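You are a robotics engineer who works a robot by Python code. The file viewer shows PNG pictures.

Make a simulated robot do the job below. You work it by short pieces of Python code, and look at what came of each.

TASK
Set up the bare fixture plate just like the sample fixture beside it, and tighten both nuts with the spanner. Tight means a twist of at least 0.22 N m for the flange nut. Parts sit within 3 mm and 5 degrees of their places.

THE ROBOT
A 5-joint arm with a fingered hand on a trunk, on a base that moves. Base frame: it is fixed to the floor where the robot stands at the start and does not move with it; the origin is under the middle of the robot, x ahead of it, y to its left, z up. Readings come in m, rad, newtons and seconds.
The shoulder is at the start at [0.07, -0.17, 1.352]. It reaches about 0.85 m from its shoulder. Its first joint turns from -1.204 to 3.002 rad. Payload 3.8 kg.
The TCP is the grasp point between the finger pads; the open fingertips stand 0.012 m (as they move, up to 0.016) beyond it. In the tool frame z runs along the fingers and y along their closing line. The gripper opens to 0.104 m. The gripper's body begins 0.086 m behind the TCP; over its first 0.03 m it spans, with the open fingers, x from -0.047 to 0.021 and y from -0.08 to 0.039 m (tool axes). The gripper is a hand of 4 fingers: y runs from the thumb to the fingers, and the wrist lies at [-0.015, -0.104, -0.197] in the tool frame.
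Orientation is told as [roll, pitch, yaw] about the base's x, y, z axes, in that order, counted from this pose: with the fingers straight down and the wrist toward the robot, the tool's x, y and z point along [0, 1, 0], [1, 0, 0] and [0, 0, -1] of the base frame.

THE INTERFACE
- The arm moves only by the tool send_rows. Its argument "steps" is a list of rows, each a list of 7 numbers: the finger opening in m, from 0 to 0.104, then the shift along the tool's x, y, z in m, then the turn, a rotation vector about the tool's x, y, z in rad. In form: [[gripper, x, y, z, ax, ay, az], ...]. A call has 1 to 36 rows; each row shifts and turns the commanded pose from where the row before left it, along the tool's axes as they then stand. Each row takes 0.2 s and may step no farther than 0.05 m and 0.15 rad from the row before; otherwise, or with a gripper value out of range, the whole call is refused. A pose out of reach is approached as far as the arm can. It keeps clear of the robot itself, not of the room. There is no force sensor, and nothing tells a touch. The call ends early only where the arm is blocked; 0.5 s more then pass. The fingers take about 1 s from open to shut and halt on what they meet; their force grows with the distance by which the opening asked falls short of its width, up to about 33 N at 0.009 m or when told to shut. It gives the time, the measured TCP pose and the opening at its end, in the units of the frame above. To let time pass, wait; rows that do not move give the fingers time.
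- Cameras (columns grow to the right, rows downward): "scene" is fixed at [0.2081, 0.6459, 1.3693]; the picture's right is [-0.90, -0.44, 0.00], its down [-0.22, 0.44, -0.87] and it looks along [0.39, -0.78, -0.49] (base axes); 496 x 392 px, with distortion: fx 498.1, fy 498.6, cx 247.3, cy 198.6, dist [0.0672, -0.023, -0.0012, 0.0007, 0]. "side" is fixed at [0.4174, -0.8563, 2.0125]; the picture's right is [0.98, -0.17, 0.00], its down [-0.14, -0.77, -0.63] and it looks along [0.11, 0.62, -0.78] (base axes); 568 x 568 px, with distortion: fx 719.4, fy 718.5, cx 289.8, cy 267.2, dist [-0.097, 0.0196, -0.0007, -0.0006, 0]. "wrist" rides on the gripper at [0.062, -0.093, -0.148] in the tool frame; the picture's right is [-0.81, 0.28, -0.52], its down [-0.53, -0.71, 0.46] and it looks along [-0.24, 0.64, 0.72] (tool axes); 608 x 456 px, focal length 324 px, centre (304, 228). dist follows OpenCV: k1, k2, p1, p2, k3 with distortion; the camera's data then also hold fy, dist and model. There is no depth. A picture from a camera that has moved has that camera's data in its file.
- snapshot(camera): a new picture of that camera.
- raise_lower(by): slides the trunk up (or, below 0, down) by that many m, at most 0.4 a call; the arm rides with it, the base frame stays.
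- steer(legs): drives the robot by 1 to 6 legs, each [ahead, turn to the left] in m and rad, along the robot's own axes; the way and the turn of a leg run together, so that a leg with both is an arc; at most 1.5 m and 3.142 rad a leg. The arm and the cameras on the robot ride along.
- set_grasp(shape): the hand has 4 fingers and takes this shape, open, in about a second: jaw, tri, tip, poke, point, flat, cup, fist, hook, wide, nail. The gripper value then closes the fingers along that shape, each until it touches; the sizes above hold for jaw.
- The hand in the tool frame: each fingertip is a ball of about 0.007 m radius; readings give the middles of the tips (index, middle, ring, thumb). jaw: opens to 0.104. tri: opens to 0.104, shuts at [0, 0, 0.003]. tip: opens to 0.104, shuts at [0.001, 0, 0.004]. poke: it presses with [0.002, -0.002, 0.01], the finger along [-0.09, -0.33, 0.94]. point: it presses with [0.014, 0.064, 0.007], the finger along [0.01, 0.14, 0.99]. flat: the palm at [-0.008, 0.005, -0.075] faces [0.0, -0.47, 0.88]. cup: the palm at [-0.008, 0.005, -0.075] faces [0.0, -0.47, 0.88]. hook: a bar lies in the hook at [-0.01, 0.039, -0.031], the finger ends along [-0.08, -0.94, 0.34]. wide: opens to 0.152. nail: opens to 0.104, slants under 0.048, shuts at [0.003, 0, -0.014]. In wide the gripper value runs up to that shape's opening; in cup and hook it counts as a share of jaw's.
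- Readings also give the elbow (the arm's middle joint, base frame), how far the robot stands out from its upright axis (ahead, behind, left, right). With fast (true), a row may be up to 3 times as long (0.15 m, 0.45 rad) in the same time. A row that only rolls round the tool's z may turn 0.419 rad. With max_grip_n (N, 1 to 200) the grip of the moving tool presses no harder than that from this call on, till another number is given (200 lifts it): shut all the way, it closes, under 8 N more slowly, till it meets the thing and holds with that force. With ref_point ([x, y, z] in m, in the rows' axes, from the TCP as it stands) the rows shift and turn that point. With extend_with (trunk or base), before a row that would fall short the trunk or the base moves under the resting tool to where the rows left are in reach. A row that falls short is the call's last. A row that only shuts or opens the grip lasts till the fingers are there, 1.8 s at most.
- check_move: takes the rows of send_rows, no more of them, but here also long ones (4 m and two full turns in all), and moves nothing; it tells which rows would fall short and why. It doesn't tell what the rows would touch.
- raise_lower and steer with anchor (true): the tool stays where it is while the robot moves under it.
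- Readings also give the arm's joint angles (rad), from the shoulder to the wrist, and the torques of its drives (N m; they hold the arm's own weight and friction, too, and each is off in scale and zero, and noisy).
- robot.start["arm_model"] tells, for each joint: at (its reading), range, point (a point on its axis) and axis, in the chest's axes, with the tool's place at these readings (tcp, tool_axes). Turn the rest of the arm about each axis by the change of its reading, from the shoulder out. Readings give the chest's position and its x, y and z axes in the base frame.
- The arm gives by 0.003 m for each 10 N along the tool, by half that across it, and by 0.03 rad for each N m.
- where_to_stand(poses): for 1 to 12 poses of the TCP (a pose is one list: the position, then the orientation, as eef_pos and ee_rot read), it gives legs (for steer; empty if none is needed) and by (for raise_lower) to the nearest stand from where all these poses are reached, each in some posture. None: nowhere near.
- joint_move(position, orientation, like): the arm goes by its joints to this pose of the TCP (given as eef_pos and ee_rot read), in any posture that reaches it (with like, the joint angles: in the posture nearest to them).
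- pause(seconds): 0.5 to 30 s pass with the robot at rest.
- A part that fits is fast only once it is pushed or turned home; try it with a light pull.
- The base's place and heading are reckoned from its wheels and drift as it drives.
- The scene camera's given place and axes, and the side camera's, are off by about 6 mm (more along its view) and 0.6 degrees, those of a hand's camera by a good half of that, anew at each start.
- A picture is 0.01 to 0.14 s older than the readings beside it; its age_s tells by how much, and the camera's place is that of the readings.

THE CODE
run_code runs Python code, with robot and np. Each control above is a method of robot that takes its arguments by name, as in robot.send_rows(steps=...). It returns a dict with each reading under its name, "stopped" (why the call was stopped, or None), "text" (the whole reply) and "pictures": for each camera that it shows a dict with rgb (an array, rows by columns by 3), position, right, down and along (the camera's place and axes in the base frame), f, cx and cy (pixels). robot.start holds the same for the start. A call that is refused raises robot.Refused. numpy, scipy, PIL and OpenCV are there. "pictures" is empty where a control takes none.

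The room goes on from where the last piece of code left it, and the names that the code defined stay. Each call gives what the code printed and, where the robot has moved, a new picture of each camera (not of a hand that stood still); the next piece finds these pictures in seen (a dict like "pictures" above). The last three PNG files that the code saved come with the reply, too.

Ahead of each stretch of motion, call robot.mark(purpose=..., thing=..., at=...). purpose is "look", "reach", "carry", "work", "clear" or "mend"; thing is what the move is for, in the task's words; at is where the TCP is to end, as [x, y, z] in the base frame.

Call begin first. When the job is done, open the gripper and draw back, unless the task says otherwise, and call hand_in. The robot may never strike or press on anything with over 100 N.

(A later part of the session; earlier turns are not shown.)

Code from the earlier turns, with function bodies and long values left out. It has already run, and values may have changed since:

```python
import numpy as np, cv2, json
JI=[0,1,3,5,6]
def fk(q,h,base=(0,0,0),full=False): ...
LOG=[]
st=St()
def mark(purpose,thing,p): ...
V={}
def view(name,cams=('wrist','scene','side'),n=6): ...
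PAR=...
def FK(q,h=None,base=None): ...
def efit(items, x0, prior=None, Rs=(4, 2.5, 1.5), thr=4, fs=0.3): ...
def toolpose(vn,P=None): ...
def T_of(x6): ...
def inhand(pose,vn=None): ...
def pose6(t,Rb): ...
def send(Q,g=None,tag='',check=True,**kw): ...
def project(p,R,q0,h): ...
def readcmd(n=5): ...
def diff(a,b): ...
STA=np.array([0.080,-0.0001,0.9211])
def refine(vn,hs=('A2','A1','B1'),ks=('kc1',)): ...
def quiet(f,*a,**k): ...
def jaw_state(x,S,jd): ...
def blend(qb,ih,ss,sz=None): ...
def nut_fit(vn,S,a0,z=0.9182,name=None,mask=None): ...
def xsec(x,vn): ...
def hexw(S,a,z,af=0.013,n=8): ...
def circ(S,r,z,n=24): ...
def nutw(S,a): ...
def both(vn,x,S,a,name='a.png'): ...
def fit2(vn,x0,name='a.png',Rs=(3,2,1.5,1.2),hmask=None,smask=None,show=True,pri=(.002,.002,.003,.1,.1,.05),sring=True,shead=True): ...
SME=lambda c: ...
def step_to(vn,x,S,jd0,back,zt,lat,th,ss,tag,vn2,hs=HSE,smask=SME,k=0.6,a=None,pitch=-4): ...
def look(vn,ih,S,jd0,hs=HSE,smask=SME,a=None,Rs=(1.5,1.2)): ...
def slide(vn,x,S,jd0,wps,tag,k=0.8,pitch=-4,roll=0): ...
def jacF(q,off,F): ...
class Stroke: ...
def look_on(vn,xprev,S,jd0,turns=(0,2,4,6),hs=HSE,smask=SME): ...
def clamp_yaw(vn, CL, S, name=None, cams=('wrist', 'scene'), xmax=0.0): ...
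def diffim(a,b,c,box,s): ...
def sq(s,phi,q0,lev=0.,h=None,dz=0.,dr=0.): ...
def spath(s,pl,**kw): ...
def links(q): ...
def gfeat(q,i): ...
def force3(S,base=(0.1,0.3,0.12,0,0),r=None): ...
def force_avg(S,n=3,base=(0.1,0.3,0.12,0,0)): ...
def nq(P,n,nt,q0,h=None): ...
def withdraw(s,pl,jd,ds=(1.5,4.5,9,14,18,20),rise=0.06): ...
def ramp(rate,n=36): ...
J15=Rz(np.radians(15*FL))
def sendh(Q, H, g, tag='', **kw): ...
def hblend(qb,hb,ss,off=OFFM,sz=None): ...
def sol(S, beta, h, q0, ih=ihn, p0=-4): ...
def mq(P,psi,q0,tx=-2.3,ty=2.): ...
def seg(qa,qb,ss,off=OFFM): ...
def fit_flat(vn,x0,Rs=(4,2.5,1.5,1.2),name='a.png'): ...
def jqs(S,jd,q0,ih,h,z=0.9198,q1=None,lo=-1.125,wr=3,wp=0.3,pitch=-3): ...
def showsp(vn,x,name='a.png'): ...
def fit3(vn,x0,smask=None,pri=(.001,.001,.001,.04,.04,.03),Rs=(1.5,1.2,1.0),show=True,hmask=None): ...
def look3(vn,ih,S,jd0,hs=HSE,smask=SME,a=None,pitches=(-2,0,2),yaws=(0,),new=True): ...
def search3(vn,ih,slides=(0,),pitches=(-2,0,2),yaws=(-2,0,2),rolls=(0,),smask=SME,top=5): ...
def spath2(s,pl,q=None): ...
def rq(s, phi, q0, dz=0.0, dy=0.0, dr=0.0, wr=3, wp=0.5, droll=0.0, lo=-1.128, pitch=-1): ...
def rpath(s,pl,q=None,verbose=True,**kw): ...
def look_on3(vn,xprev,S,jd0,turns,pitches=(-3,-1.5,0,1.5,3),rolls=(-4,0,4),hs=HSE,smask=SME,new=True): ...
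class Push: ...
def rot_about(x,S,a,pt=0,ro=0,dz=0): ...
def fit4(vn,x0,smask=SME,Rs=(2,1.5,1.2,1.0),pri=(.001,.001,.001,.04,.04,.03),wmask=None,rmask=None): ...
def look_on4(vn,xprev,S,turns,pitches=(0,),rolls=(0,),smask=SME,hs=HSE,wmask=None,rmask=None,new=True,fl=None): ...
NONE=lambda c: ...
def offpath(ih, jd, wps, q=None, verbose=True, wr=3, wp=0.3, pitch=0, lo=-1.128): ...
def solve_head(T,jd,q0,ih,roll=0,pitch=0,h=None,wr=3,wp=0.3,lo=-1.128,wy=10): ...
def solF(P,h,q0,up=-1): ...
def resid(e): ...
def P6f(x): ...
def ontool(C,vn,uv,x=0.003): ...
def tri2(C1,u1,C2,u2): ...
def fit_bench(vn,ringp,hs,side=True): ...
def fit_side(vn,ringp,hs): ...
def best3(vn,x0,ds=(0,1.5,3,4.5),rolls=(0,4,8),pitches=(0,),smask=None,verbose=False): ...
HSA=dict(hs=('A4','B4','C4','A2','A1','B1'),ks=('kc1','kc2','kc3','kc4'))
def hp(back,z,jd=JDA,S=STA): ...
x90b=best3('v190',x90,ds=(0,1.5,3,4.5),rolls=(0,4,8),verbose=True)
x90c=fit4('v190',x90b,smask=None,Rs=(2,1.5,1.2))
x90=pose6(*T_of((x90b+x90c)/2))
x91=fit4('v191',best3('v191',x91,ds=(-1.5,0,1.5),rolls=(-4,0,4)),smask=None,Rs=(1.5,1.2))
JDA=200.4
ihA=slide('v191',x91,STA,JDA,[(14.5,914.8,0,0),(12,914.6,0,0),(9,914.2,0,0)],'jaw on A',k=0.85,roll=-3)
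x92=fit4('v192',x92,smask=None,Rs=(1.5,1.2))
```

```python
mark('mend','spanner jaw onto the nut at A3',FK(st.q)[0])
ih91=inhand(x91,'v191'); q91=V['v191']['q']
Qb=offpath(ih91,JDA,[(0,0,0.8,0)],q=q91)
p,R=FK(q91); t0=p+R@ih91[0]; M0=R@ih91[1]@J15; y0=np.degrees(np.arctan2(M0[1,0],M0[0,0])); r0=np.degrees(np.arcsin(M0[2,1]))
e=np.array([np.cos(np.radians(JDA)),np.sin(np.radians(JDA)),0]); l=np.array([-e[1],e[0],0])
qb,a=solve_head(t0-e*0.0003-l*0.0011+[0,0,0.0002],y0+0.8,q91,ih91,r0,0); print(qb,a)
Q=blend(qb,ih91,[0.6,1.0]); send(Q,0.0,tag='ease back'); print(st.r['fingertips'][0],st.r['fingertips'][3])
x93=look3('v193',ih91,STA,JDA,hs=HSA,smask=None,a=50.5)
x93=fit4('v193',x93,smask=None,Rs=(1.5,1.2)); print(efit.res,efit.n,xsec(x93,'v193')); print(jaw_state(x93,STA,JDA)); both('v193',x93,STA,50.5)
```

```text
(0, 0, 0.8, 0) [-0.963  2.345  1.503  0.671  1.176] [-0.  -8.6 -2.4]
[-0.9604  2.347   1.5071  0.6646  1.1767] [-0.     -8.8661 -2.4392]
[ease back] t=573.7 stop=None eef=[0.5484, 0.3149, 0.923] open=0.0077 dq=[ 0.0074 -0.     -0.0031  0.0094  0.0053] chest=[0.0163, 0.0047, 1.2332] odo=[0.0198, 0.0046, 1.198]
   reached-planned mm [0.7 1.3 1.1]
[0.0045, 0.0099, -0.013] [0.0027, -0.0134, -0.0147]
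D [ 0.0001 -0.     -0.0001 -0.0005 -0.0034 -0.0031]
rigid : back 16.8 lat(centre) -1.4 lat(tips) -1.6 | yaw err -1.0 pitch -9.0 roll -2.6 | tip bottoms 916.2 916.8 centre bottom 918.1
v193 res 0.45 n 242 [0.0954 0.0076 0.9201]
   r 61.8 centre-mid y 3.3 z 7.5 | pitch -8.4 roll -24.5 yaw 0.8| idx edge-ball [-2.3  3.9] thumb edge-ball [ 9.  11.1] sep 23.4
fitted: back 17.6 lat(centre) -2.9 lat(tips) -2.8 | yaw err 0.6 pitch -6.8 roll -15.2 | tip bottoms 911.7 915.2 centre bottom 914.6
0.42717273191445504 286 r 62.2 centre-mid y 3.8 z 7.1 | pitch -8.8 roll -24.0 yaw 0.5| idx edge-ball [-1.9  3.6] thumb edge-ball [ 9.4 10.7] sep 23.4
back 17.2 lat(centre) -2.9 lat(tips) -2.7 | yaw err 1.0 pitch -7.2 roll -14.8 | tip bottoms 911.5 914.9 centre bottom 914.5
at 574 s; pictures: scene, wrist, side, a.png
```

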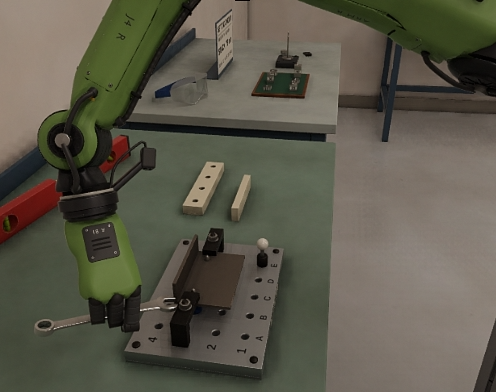

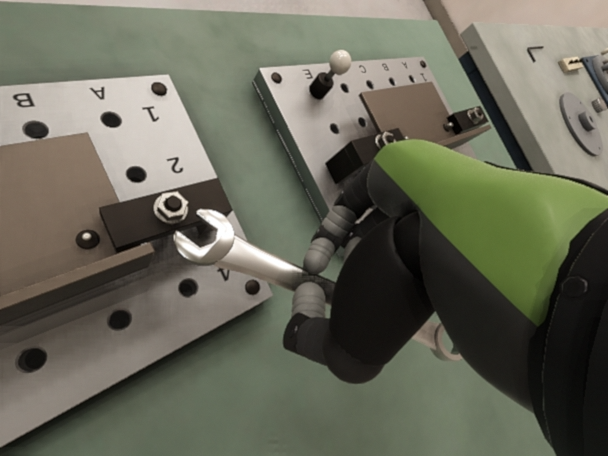

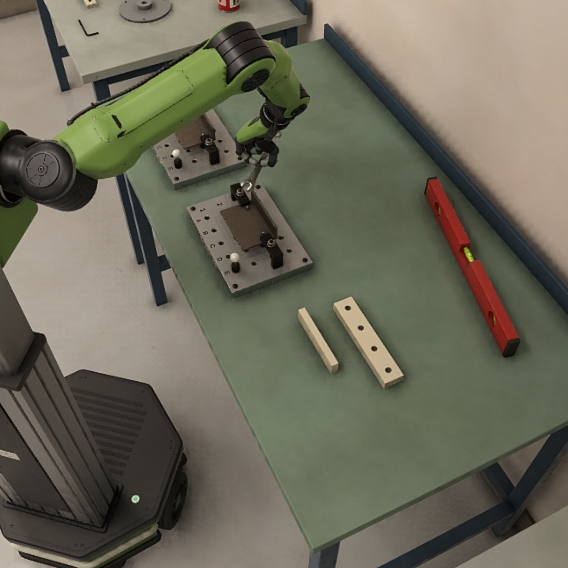

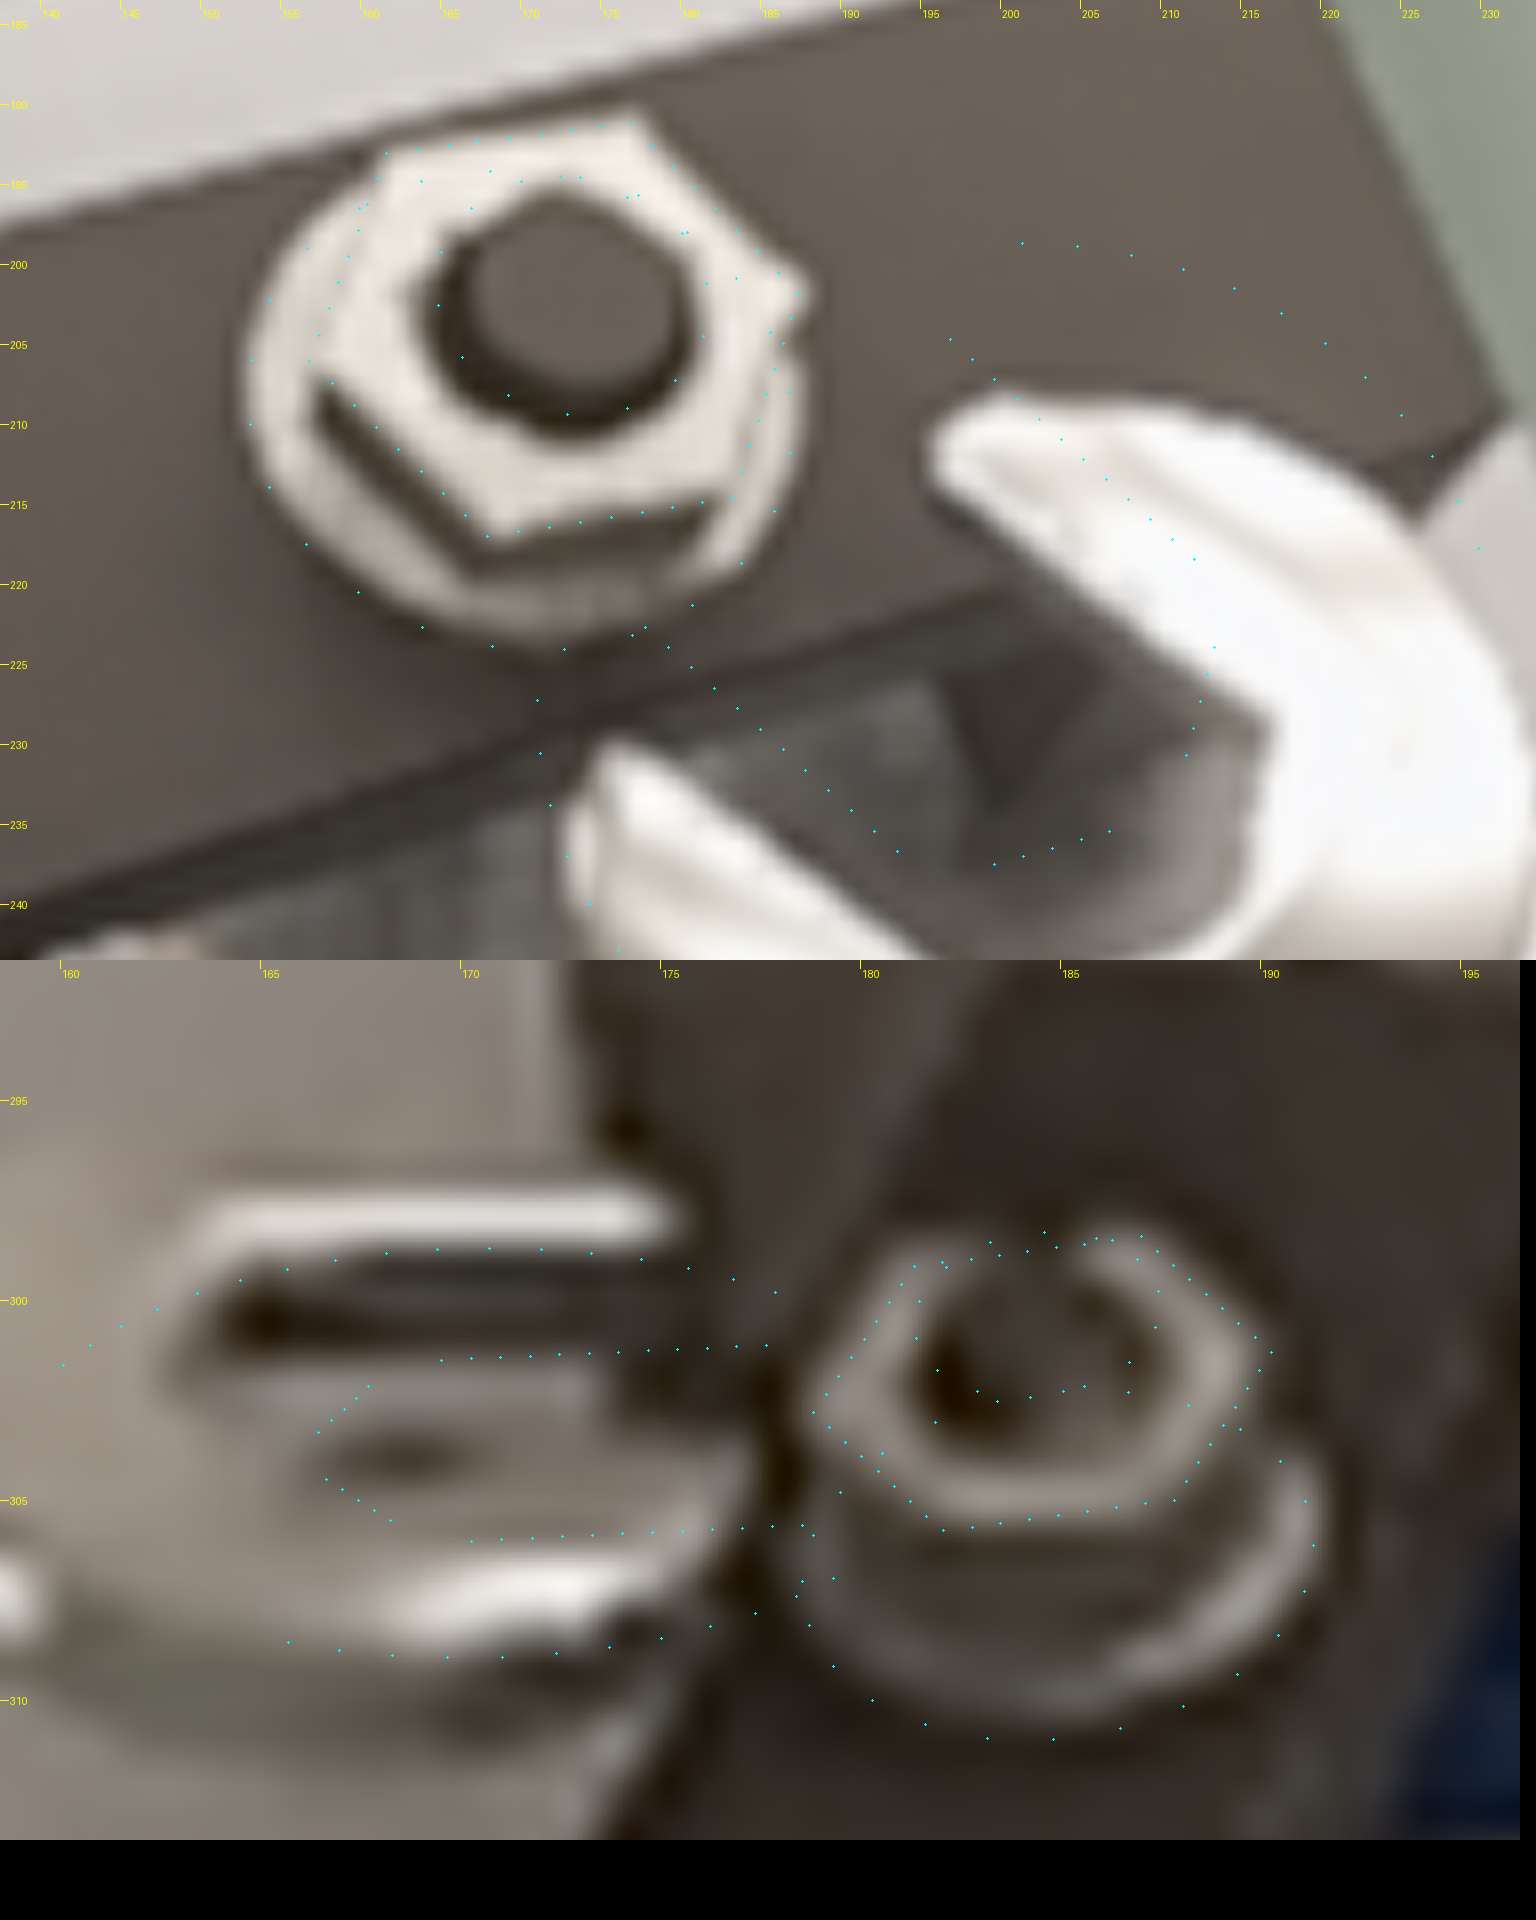

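```python
ih92=inhand(x92,'v192')
x93=search3('v193',ih92,slides=(-2,-1,0,1),pitches=(-4,-2,0,2),yaws=(-3,-1.5,0,1.5,3),smask=None,top=8)
x93=fit4('v193',best3('v193',x93,ds=(-1.5,0,1.5),rolls=(-4,0,4)),smask=None,Rs=(1.5,1.2)); print(efit.res,efit.n,xsec(x93,'v193')); print(jaw_state(x93,STA,JDA)); both('v193',x93,STA,50.5); showsp('v193',x93,'b.png')
print([ (e['tag'],e['chest position'][2]) for e in LOG[-7:]])
```

```text
v193 res 0.21 n 246 [0.1    0.0063 0.9214]
   r 58.9 centre-mid y 2.1 z 5.5 | pitch -10.5 roll -11.5 yaw -2.3| idx edge-ball [-3.1  3.4] thumb edge-ball [7.3 7.7] sep 23.4
v193 res 0.21 n 246 [0.1    0.0063 0.9214]
   r 58.9 centre-mid y 2.1 z 5.5 | pitch -10.5 roll -11.5 yaw -2.3| idx edge-ball [-3.1  3.4] thumb edge-ball [7.3 7.7] sep 23.4
0.2205738197470659 286 r 58.9 centre-mid y 2.1 z 5.5 | pitch -10.5 roll -11.5 yaw -2.3| idx edge-ball [-3.1  3.4] thumb edge-ball [7.3 7.7] sep 23.4
back 21.8 lat(centre) 0.7 lat(tips) 1.4 | yaw err 3.6 pitch -11.5 roll -2.9 | tip bottoms 913.5 914.2 centre bottom 915.9
[('to nut A', 1.3284), ('to nut A', 1.3284), ('level for A', 1.3284), ('trunk', 1.2353), ('entry A', 1.2353), ('jaw on A', 1.2358), ('ease back', 1.2332)]
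at 574 s; pictures: a.png, b.png
```

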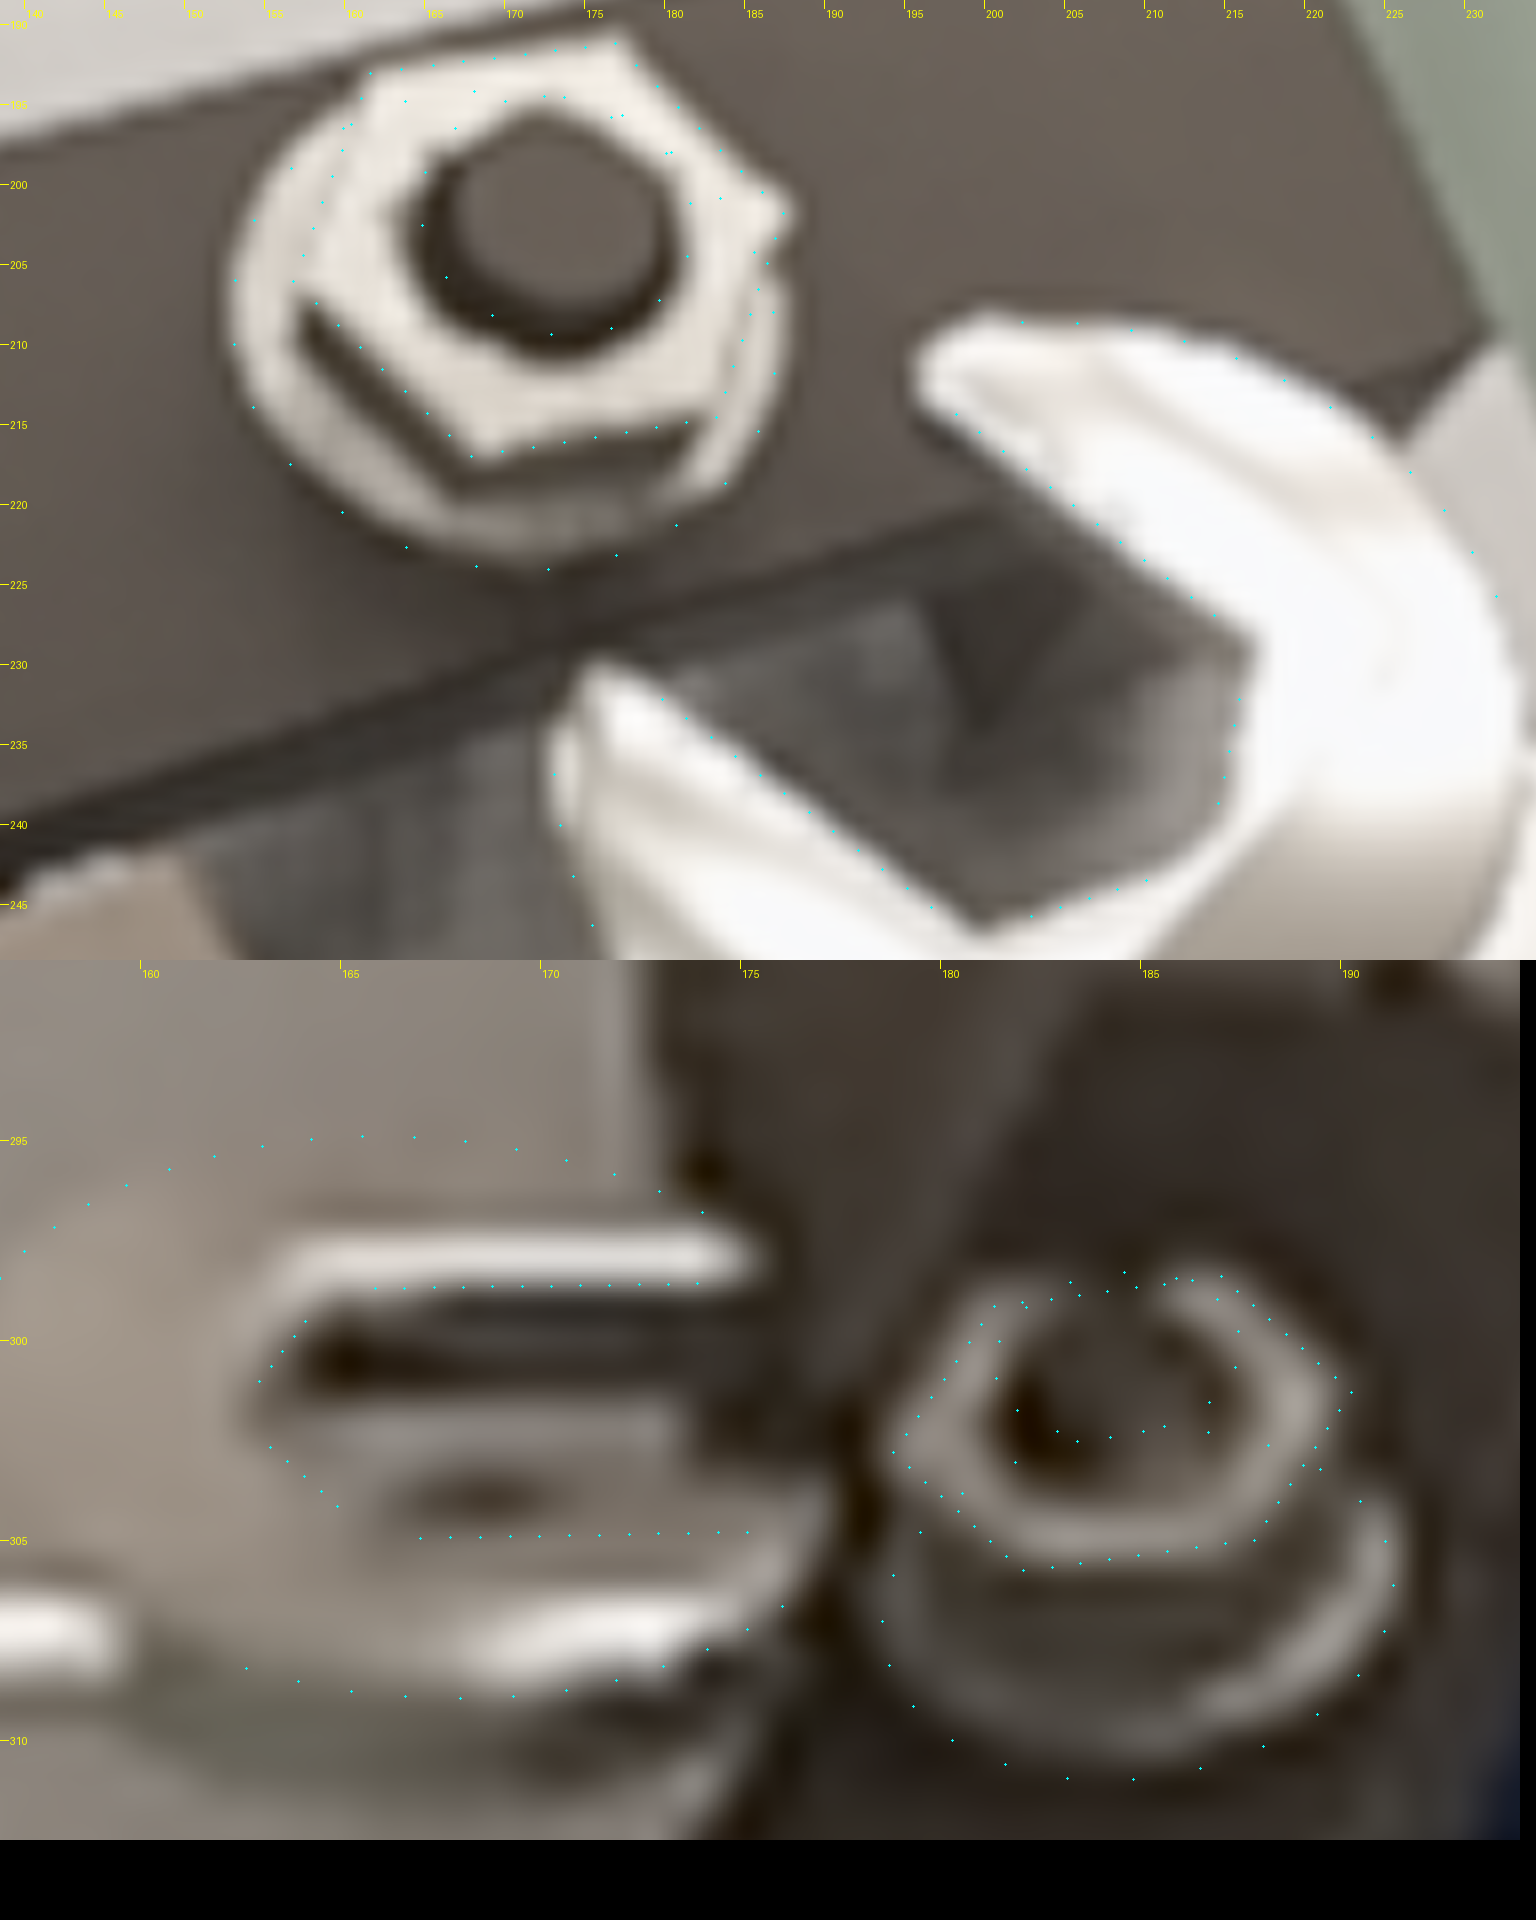

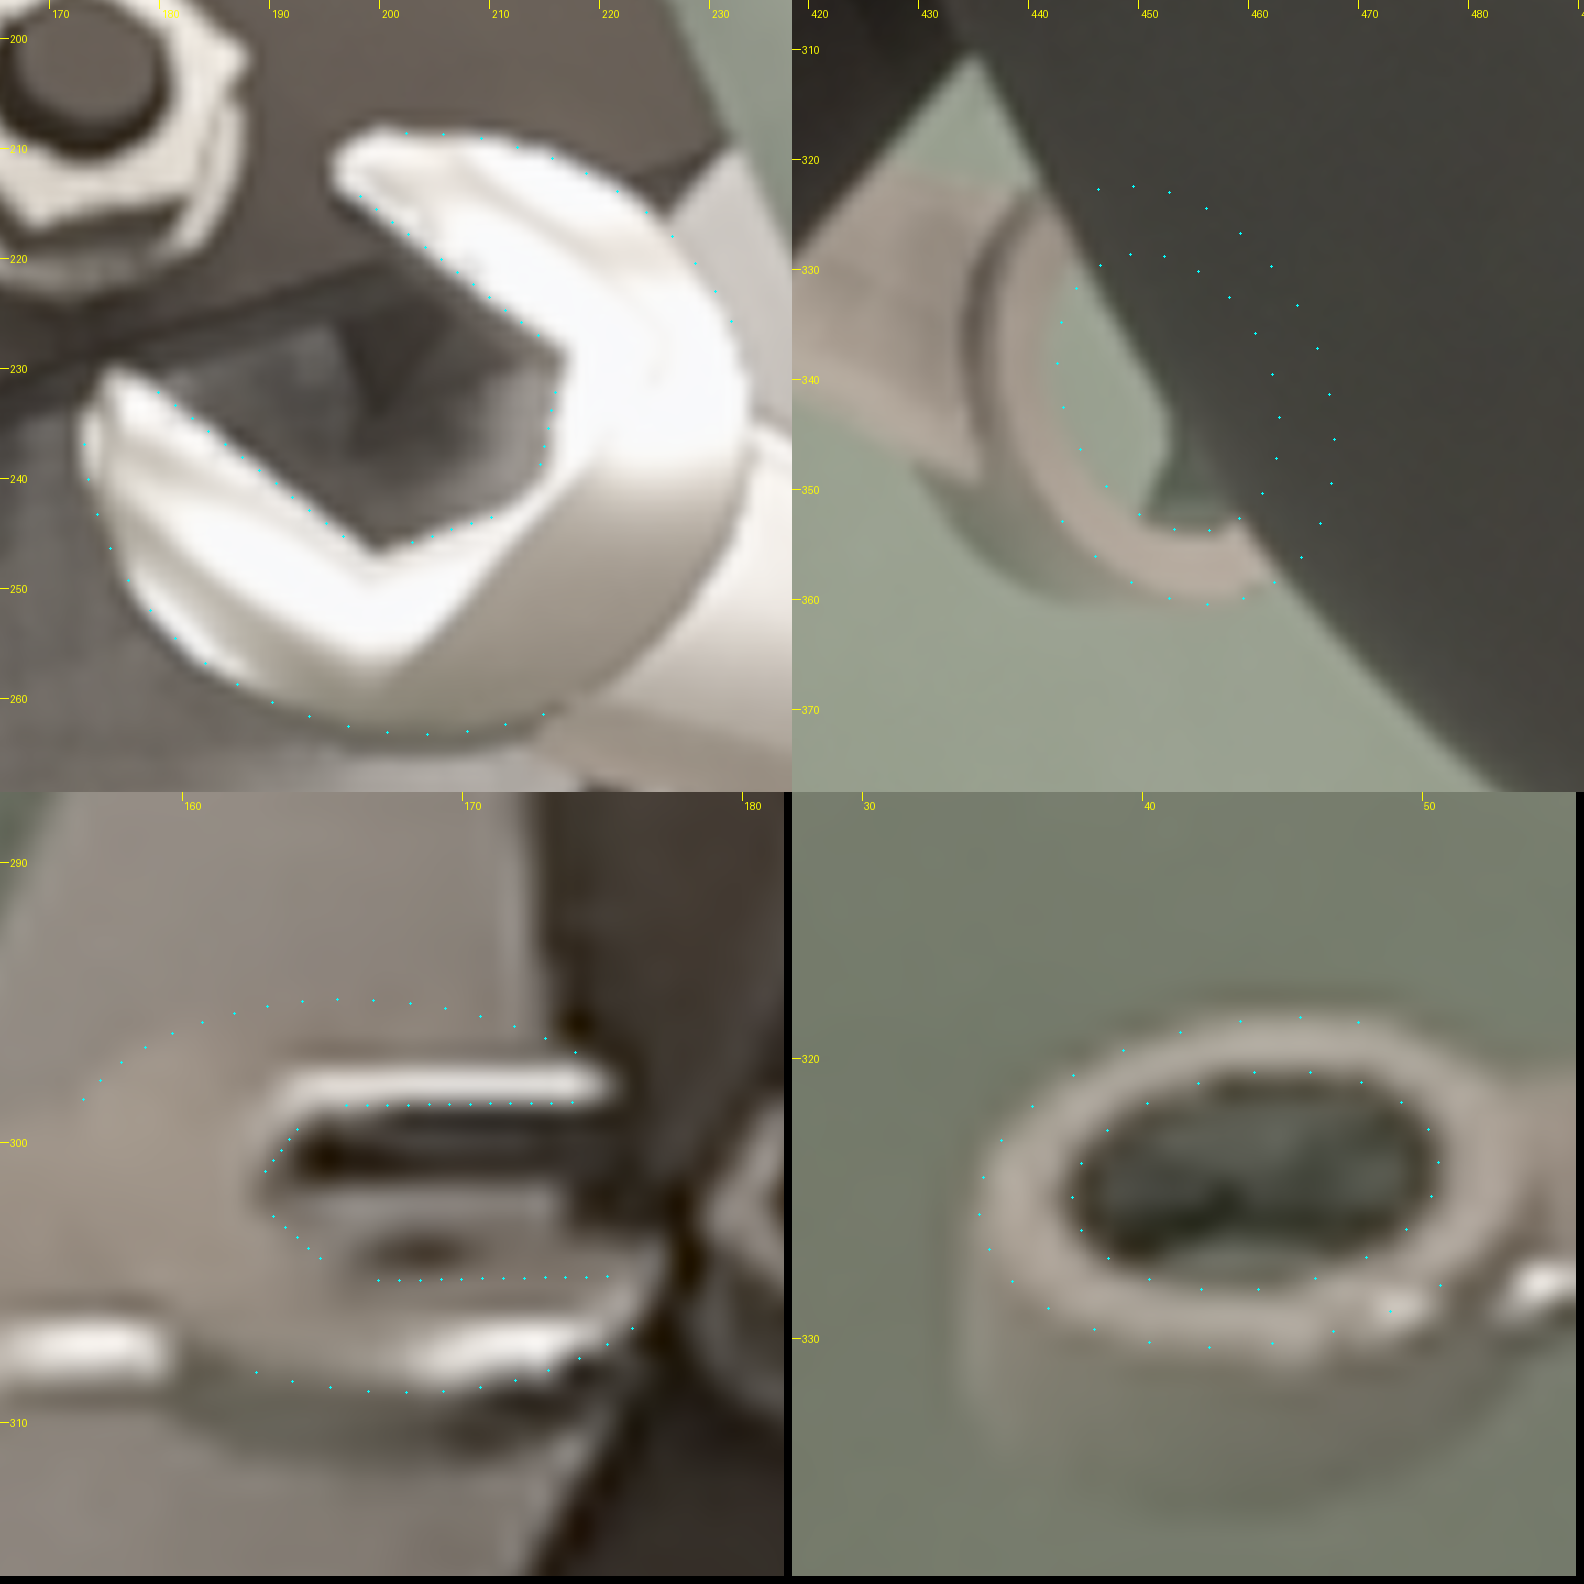

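```python
print(diff(st.cmd,fk(st.q,st.h)))
c=readcmd(5); print(diff(c,st.cmd),diff(c,fk(st.q,st.h)))
print(st.r['text'])
```

```text
[0.  0.  2.6 0.  0.  0. ]
[ 1.0788  0.52    0.29    0.0185 -0.896   0.2528] [ 1.0788  0.52    2.89    0.0185 -0.896   0.2528]
time: 573.7
eef_pos: [0.5484, 0.3149, 0.923]
ee_rot: [-0.036, 0.195, 2.484]
opening: 0.0077
shape: nail
fingertips: [[0.0045, 0.0099, -0.013], [-0.0094, -0.0026, -0.0569], [-0.0248, -0.0052, -0.0637], [0.0027, -0.0134, -0.0147]]
joint angles: [-0.953, 2.347, 0.0, 1.504, 0.0, 0.674, 1.182]
joint torques: [12.6, 5.54, -0.08, -3.2, 0.08, 0.33, 0.02]
elbow: [0.5012, 0.1167, 1.3477]
joints allow a turn about the tool's z of: [0.0, 0.0]
trunk travel left (down, up): [-0.687, 0.253]
robot x, y, heading: [0.0198, 0.0046, 1.198]
stands out: [0.536, 0.272, 0.309, 0.509]
chest position: [0.0163, 0.0047, 1.2332]
chest axes: [[0.3645, 0.9312, -0.0003], [-0.9312, 0.3645, 0.0004], [0.0004, 0.0001, 1.0]]
at 574 s; pictures: scene, wrist, side
```

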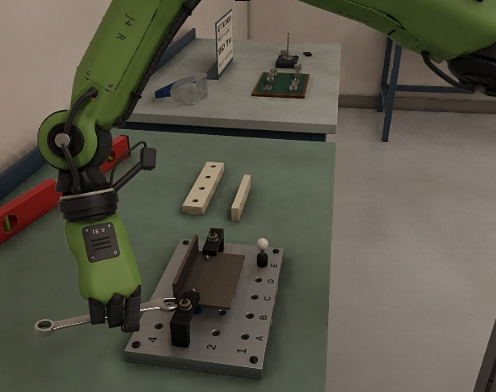

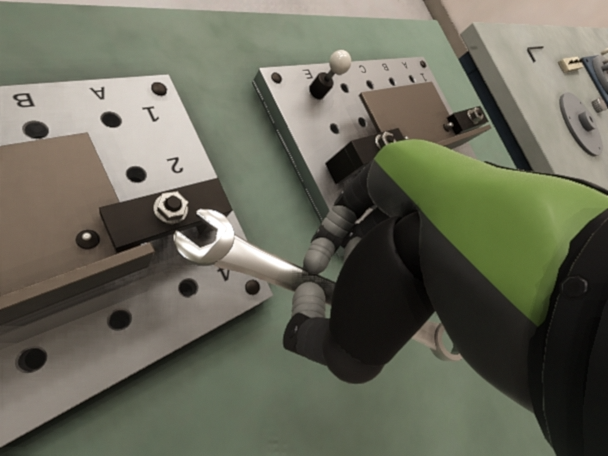

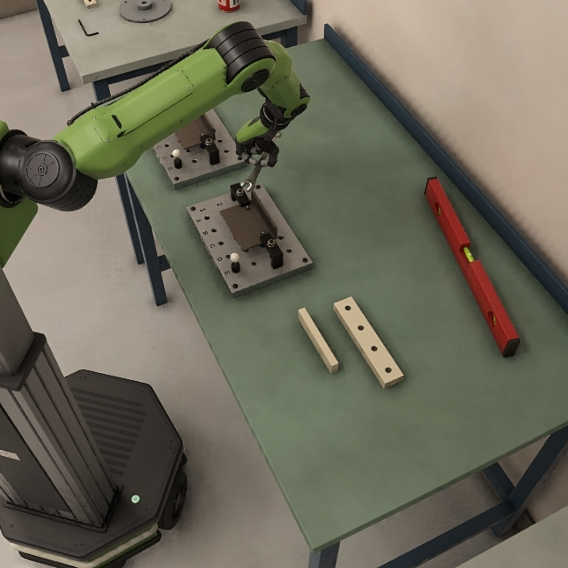

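```python
_send0=send
def send(Q,g=None,tag='',check=True,**kw):
    r=_send0(Q,g,tag,check,**kw); st.q=project(*st.cmd,st.q,st.h); return r
st.q=project(*st.cmd,st.q,st.h); print(st.q,diff(st.cmd,fk(st.q,st.h)).round(1),np.array(st.r['joint angles'])[JI]-st.q)
ihA=slide('v193',x93,STA,JDA,[(20,914.9,0.3,1),(17.8,915.0,-0.1,0)],'line up',k=0.7,roll=-2.5)
def lookA(vn,ih,jd0=None,a=50.5):
    jd0=JDA if jd0 is None else jd0
    view(vn); quiet(refine,vn,**HSA); print('D',PAR['D'+vn]); p,R=toolpose(vn); print('rigid :',jaw_state(pose6(p+R@ih[0],R@ih[1]),STA,jd0))
    x=quiet(search3,vn,ih,slides=(-2,-1,0,1),pitches=(-4,-2,0,2,4),yaws=(-3,-1.5,0,1.5,3),smask=None,top=6)
    x=fit4(vn,quiet(best3,vn,x,ds=(-1.5,0,1.5),rolls=(-4,0,4)),smask=None,Rs=(1.5,1.2)); print('res %.2f n %d'%(efit.res,efit.n),xsec(x,vn)); print('fitted:',jaw_state(x,STA,jd0)); both(vn,x,STA,a); return x
x94=lookA('v194',ihA)
```

```text
[-0.9575  2.3488  1.5044  0.6701  1.1795] [-1.  -0.2  0.7 -1.  -0.2 -0.1] [ 0.0045 -0.0018 -0.0004  0.0039  0.0025]
    back 19.6 lat(centre) 0.2 lat(tips) 0.4 | yaw err 1.0 pitch -9.5 roll -2.4 | tip bottoms 914.6 915.2 centre bottom 916.6
    back 17.4 lat(centre) -0.0 lat(tips) -0.0 | yaw err -0.0 pitch -8.9 roll -2.4 | tip bottoms 914.7 915.3 centre bottom 916.6
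[line up] t=574.5 stop=None eef=[0.5473, 0.307, 0.9185] open=0.0077 dq=[-0.0002 -0.0017 -0.003   0.0078 -0.0041] chest=[0.0162, 0.0044, 1.2332] odo=[0.0198, 0.0046, 1.198]
   reached-planned mm [-0.1 -0.8  0.3]
[0.0045, 0.0099, -0.013] [0.0033, -0.0138, -0.0145] 0.0077 [13.04  6.13 -2.96  0.22  0.01]
D [ 0.0008  0.0002  0.0002 -0.0006 -0.0044 -0.0028]
rigid : back 17.6 lat(centre) 1.3 lat(tips) 1.4 | yaw err 0.1 pitch -8.9 roll -2.4 | tip bottoms 914.2 914.7 centre bottom 916.0
res 0.24 n 306 r 59.1 centre-mid y 2.4 z 5.7 | pitch -9.6 roll -11.9 yaw 0.6| idx edge-ball [-3.   3.6] thumb edge-ball [7.8 7.8] sep 23.8
fitted: back 16.3 lat(centre) -1.6 lat(tips) -2.2 | yaw err -3.0 pitch -8.5 roll -2.7 | tip bottoms 914.2 914.8 centre bottom 916.0
at 574 s; pictures: scene, wrist, side, a.png
```

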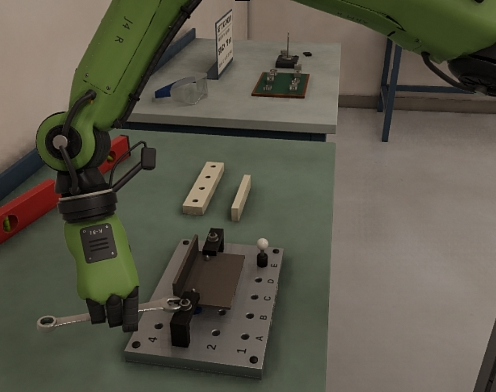

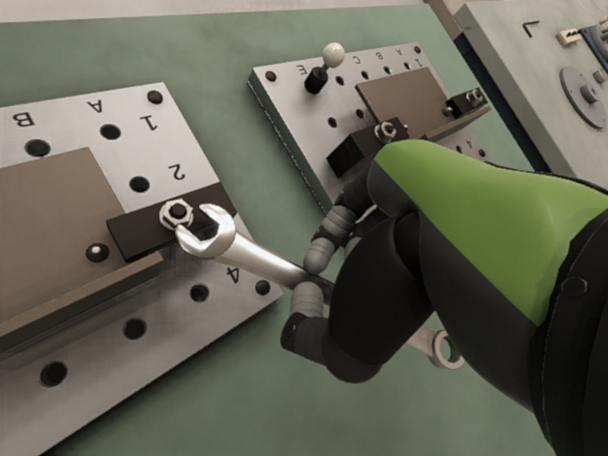

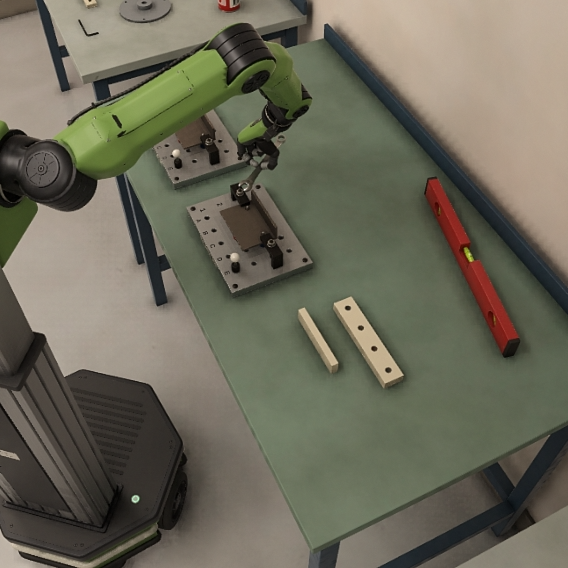

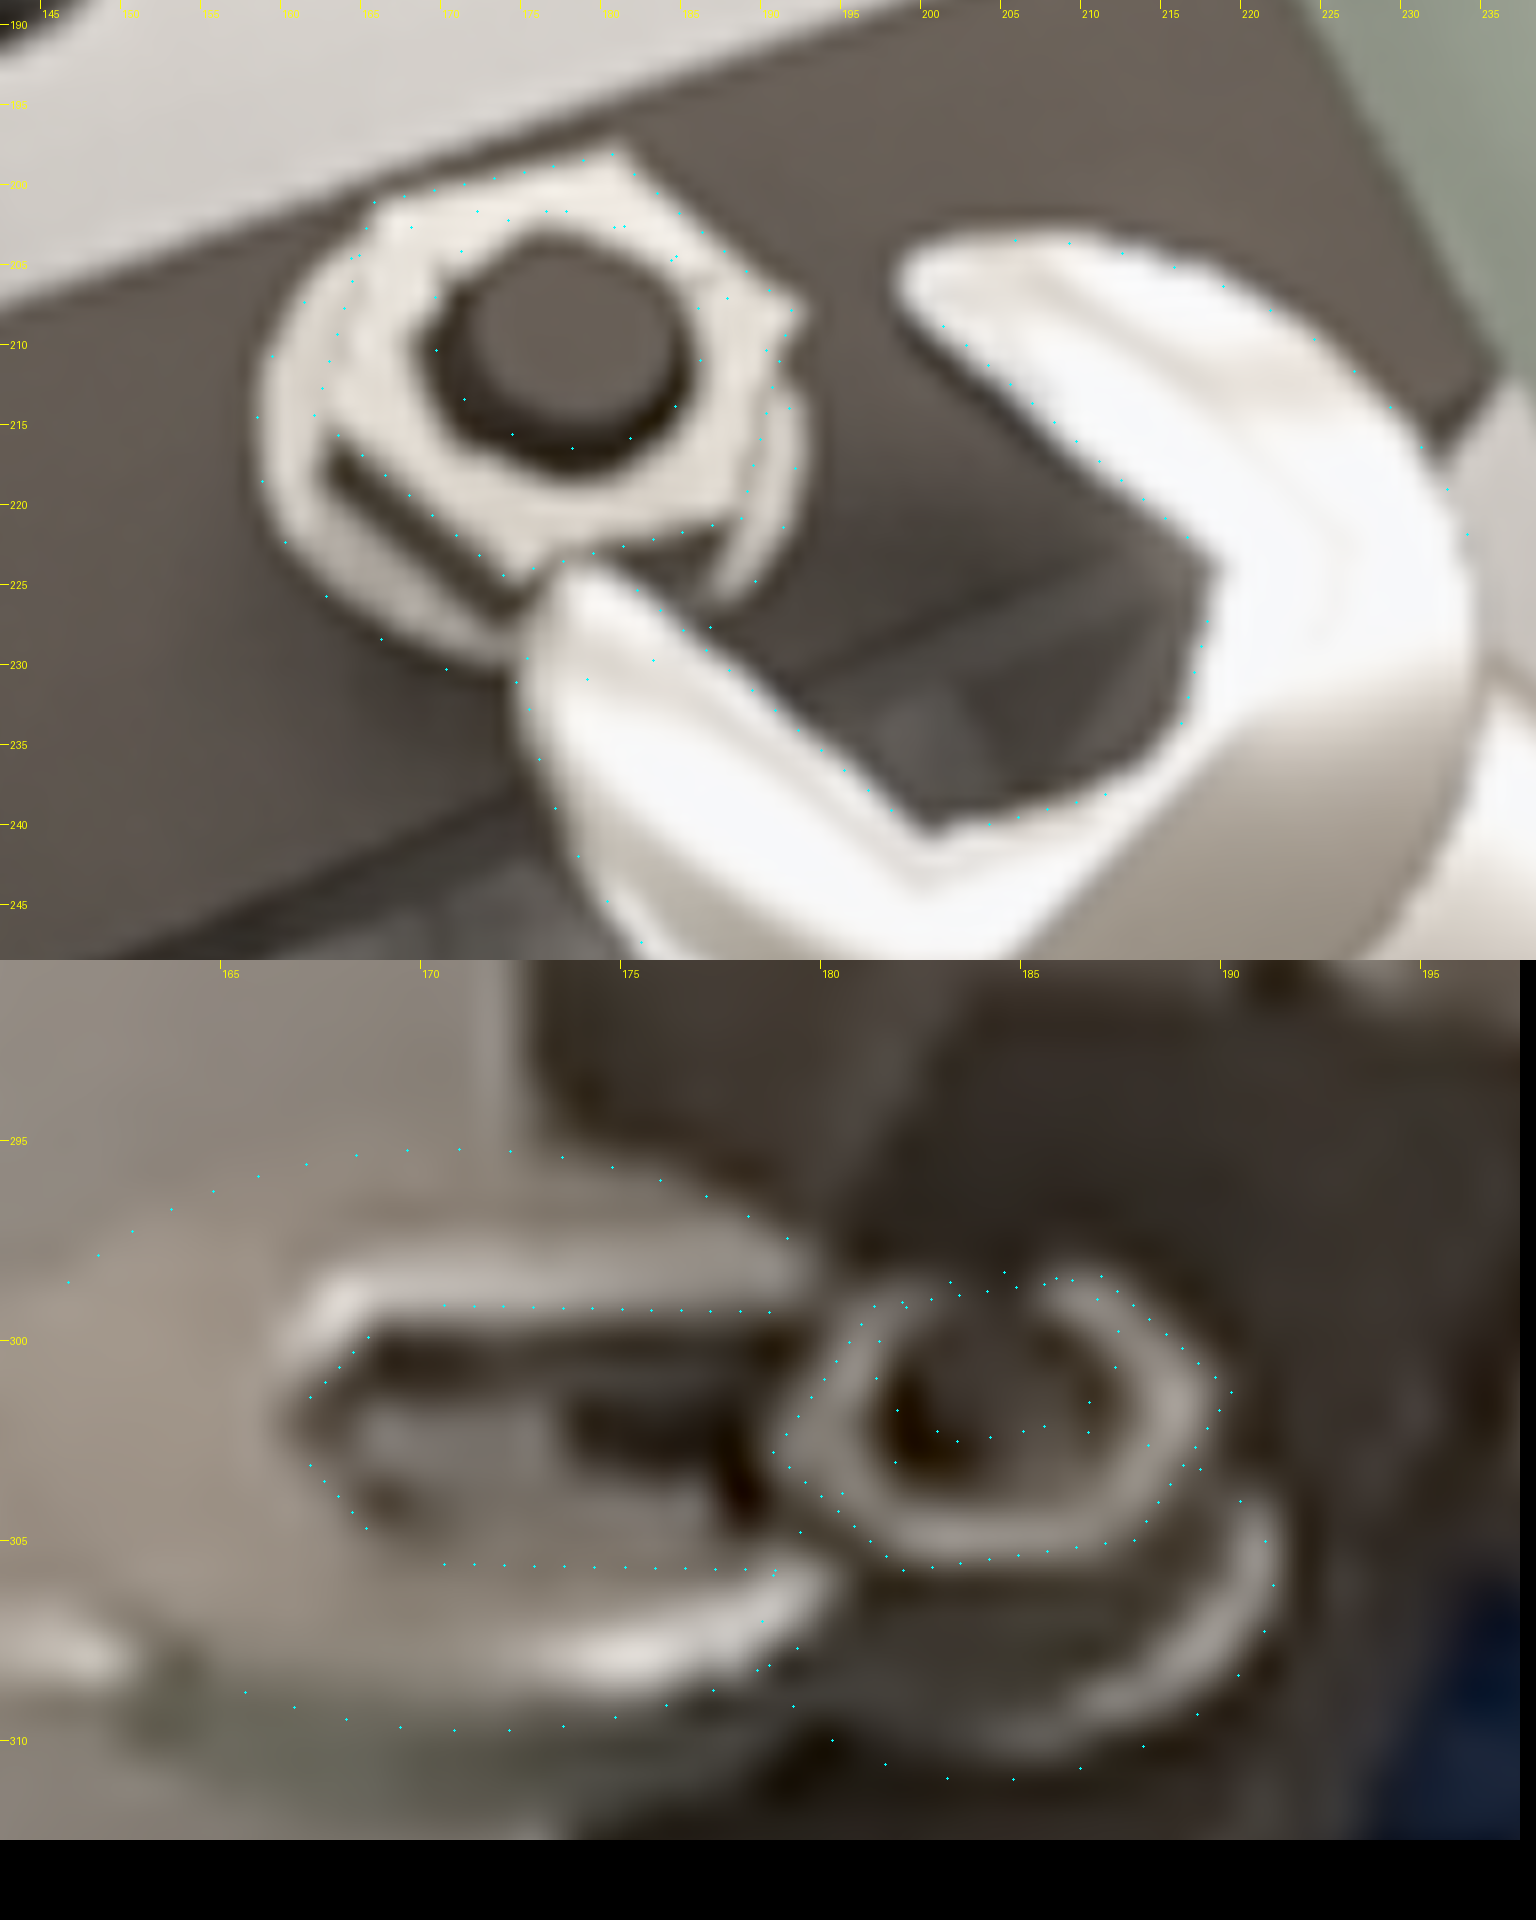

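```python
ihA=slide('v194',x94,STA,JDA,[(17.2,914.7,-1.4,-1.8),(17.2,914.7,-0.2,0)],'centre',k=0.9,roll=-2.6)
x95=lookA('v195',ihA)
```

```text
back 16.8 lat(centre) -1.0 lat(tips) -1.3 | yaw err -1.8 pitch -8.6 roll -2.5 | tip bottoms 914.4 915.0 centre bottom 916.2
    back 16.8 lat(centre) -0.1 lat(tips) -0.1 | yaw err -0.0 pitch -8.8 roll -2.5 | tip bottoms 914.4 915.0 centre bottom 916.3
[centre] t=575.3 stop=None eef=[0.5459, 0.3104, 0.9216] open=0.0074 dq=[-0.0049 -0.0016  0.0069 -0.0162 -0.0027] chest=[0.0171, 0.0042, 1.2377] odo=[0.0198, 0.0046, 1.198]
   reached-planned mm [-0.5 -0.9  0.9]
[0.0036, 0.0101, -0.0143] [0.0033, -0.0138, -0.0145] 0.0074 [13.65  5.52 -2.95  0.32  0.11]
D [ 0.0007  0.     -0.0001 -0.0001 -0.0038 -0.0035]
rigid : back 16.1 lat(centre) -0.5 lat(tips) -0.5 | yaw err -0.3 pitch -9.3 roll -2.2 | tip bottoms 914.3 914.8 centre bottom 916.2
res 0.20 n 308 r 59.7 centre-mid y 1.7 z 5.8 | pitch -8.3 roll -13.8 yaw -0.3| idx edge-ball [-3.8  4.1] thumb edge-ball [7.2 7.4] sep 23.9
fitted: back 16.0 lat(centre) 0.7 lat(tips) 0.8 | yaw err 0.5 pitch -7.4 roll -3.7 | tip bottoms 916.5 917.3 centre bottom 918.2
at 575 s; pictures: scene, wrist, side, a.png
```

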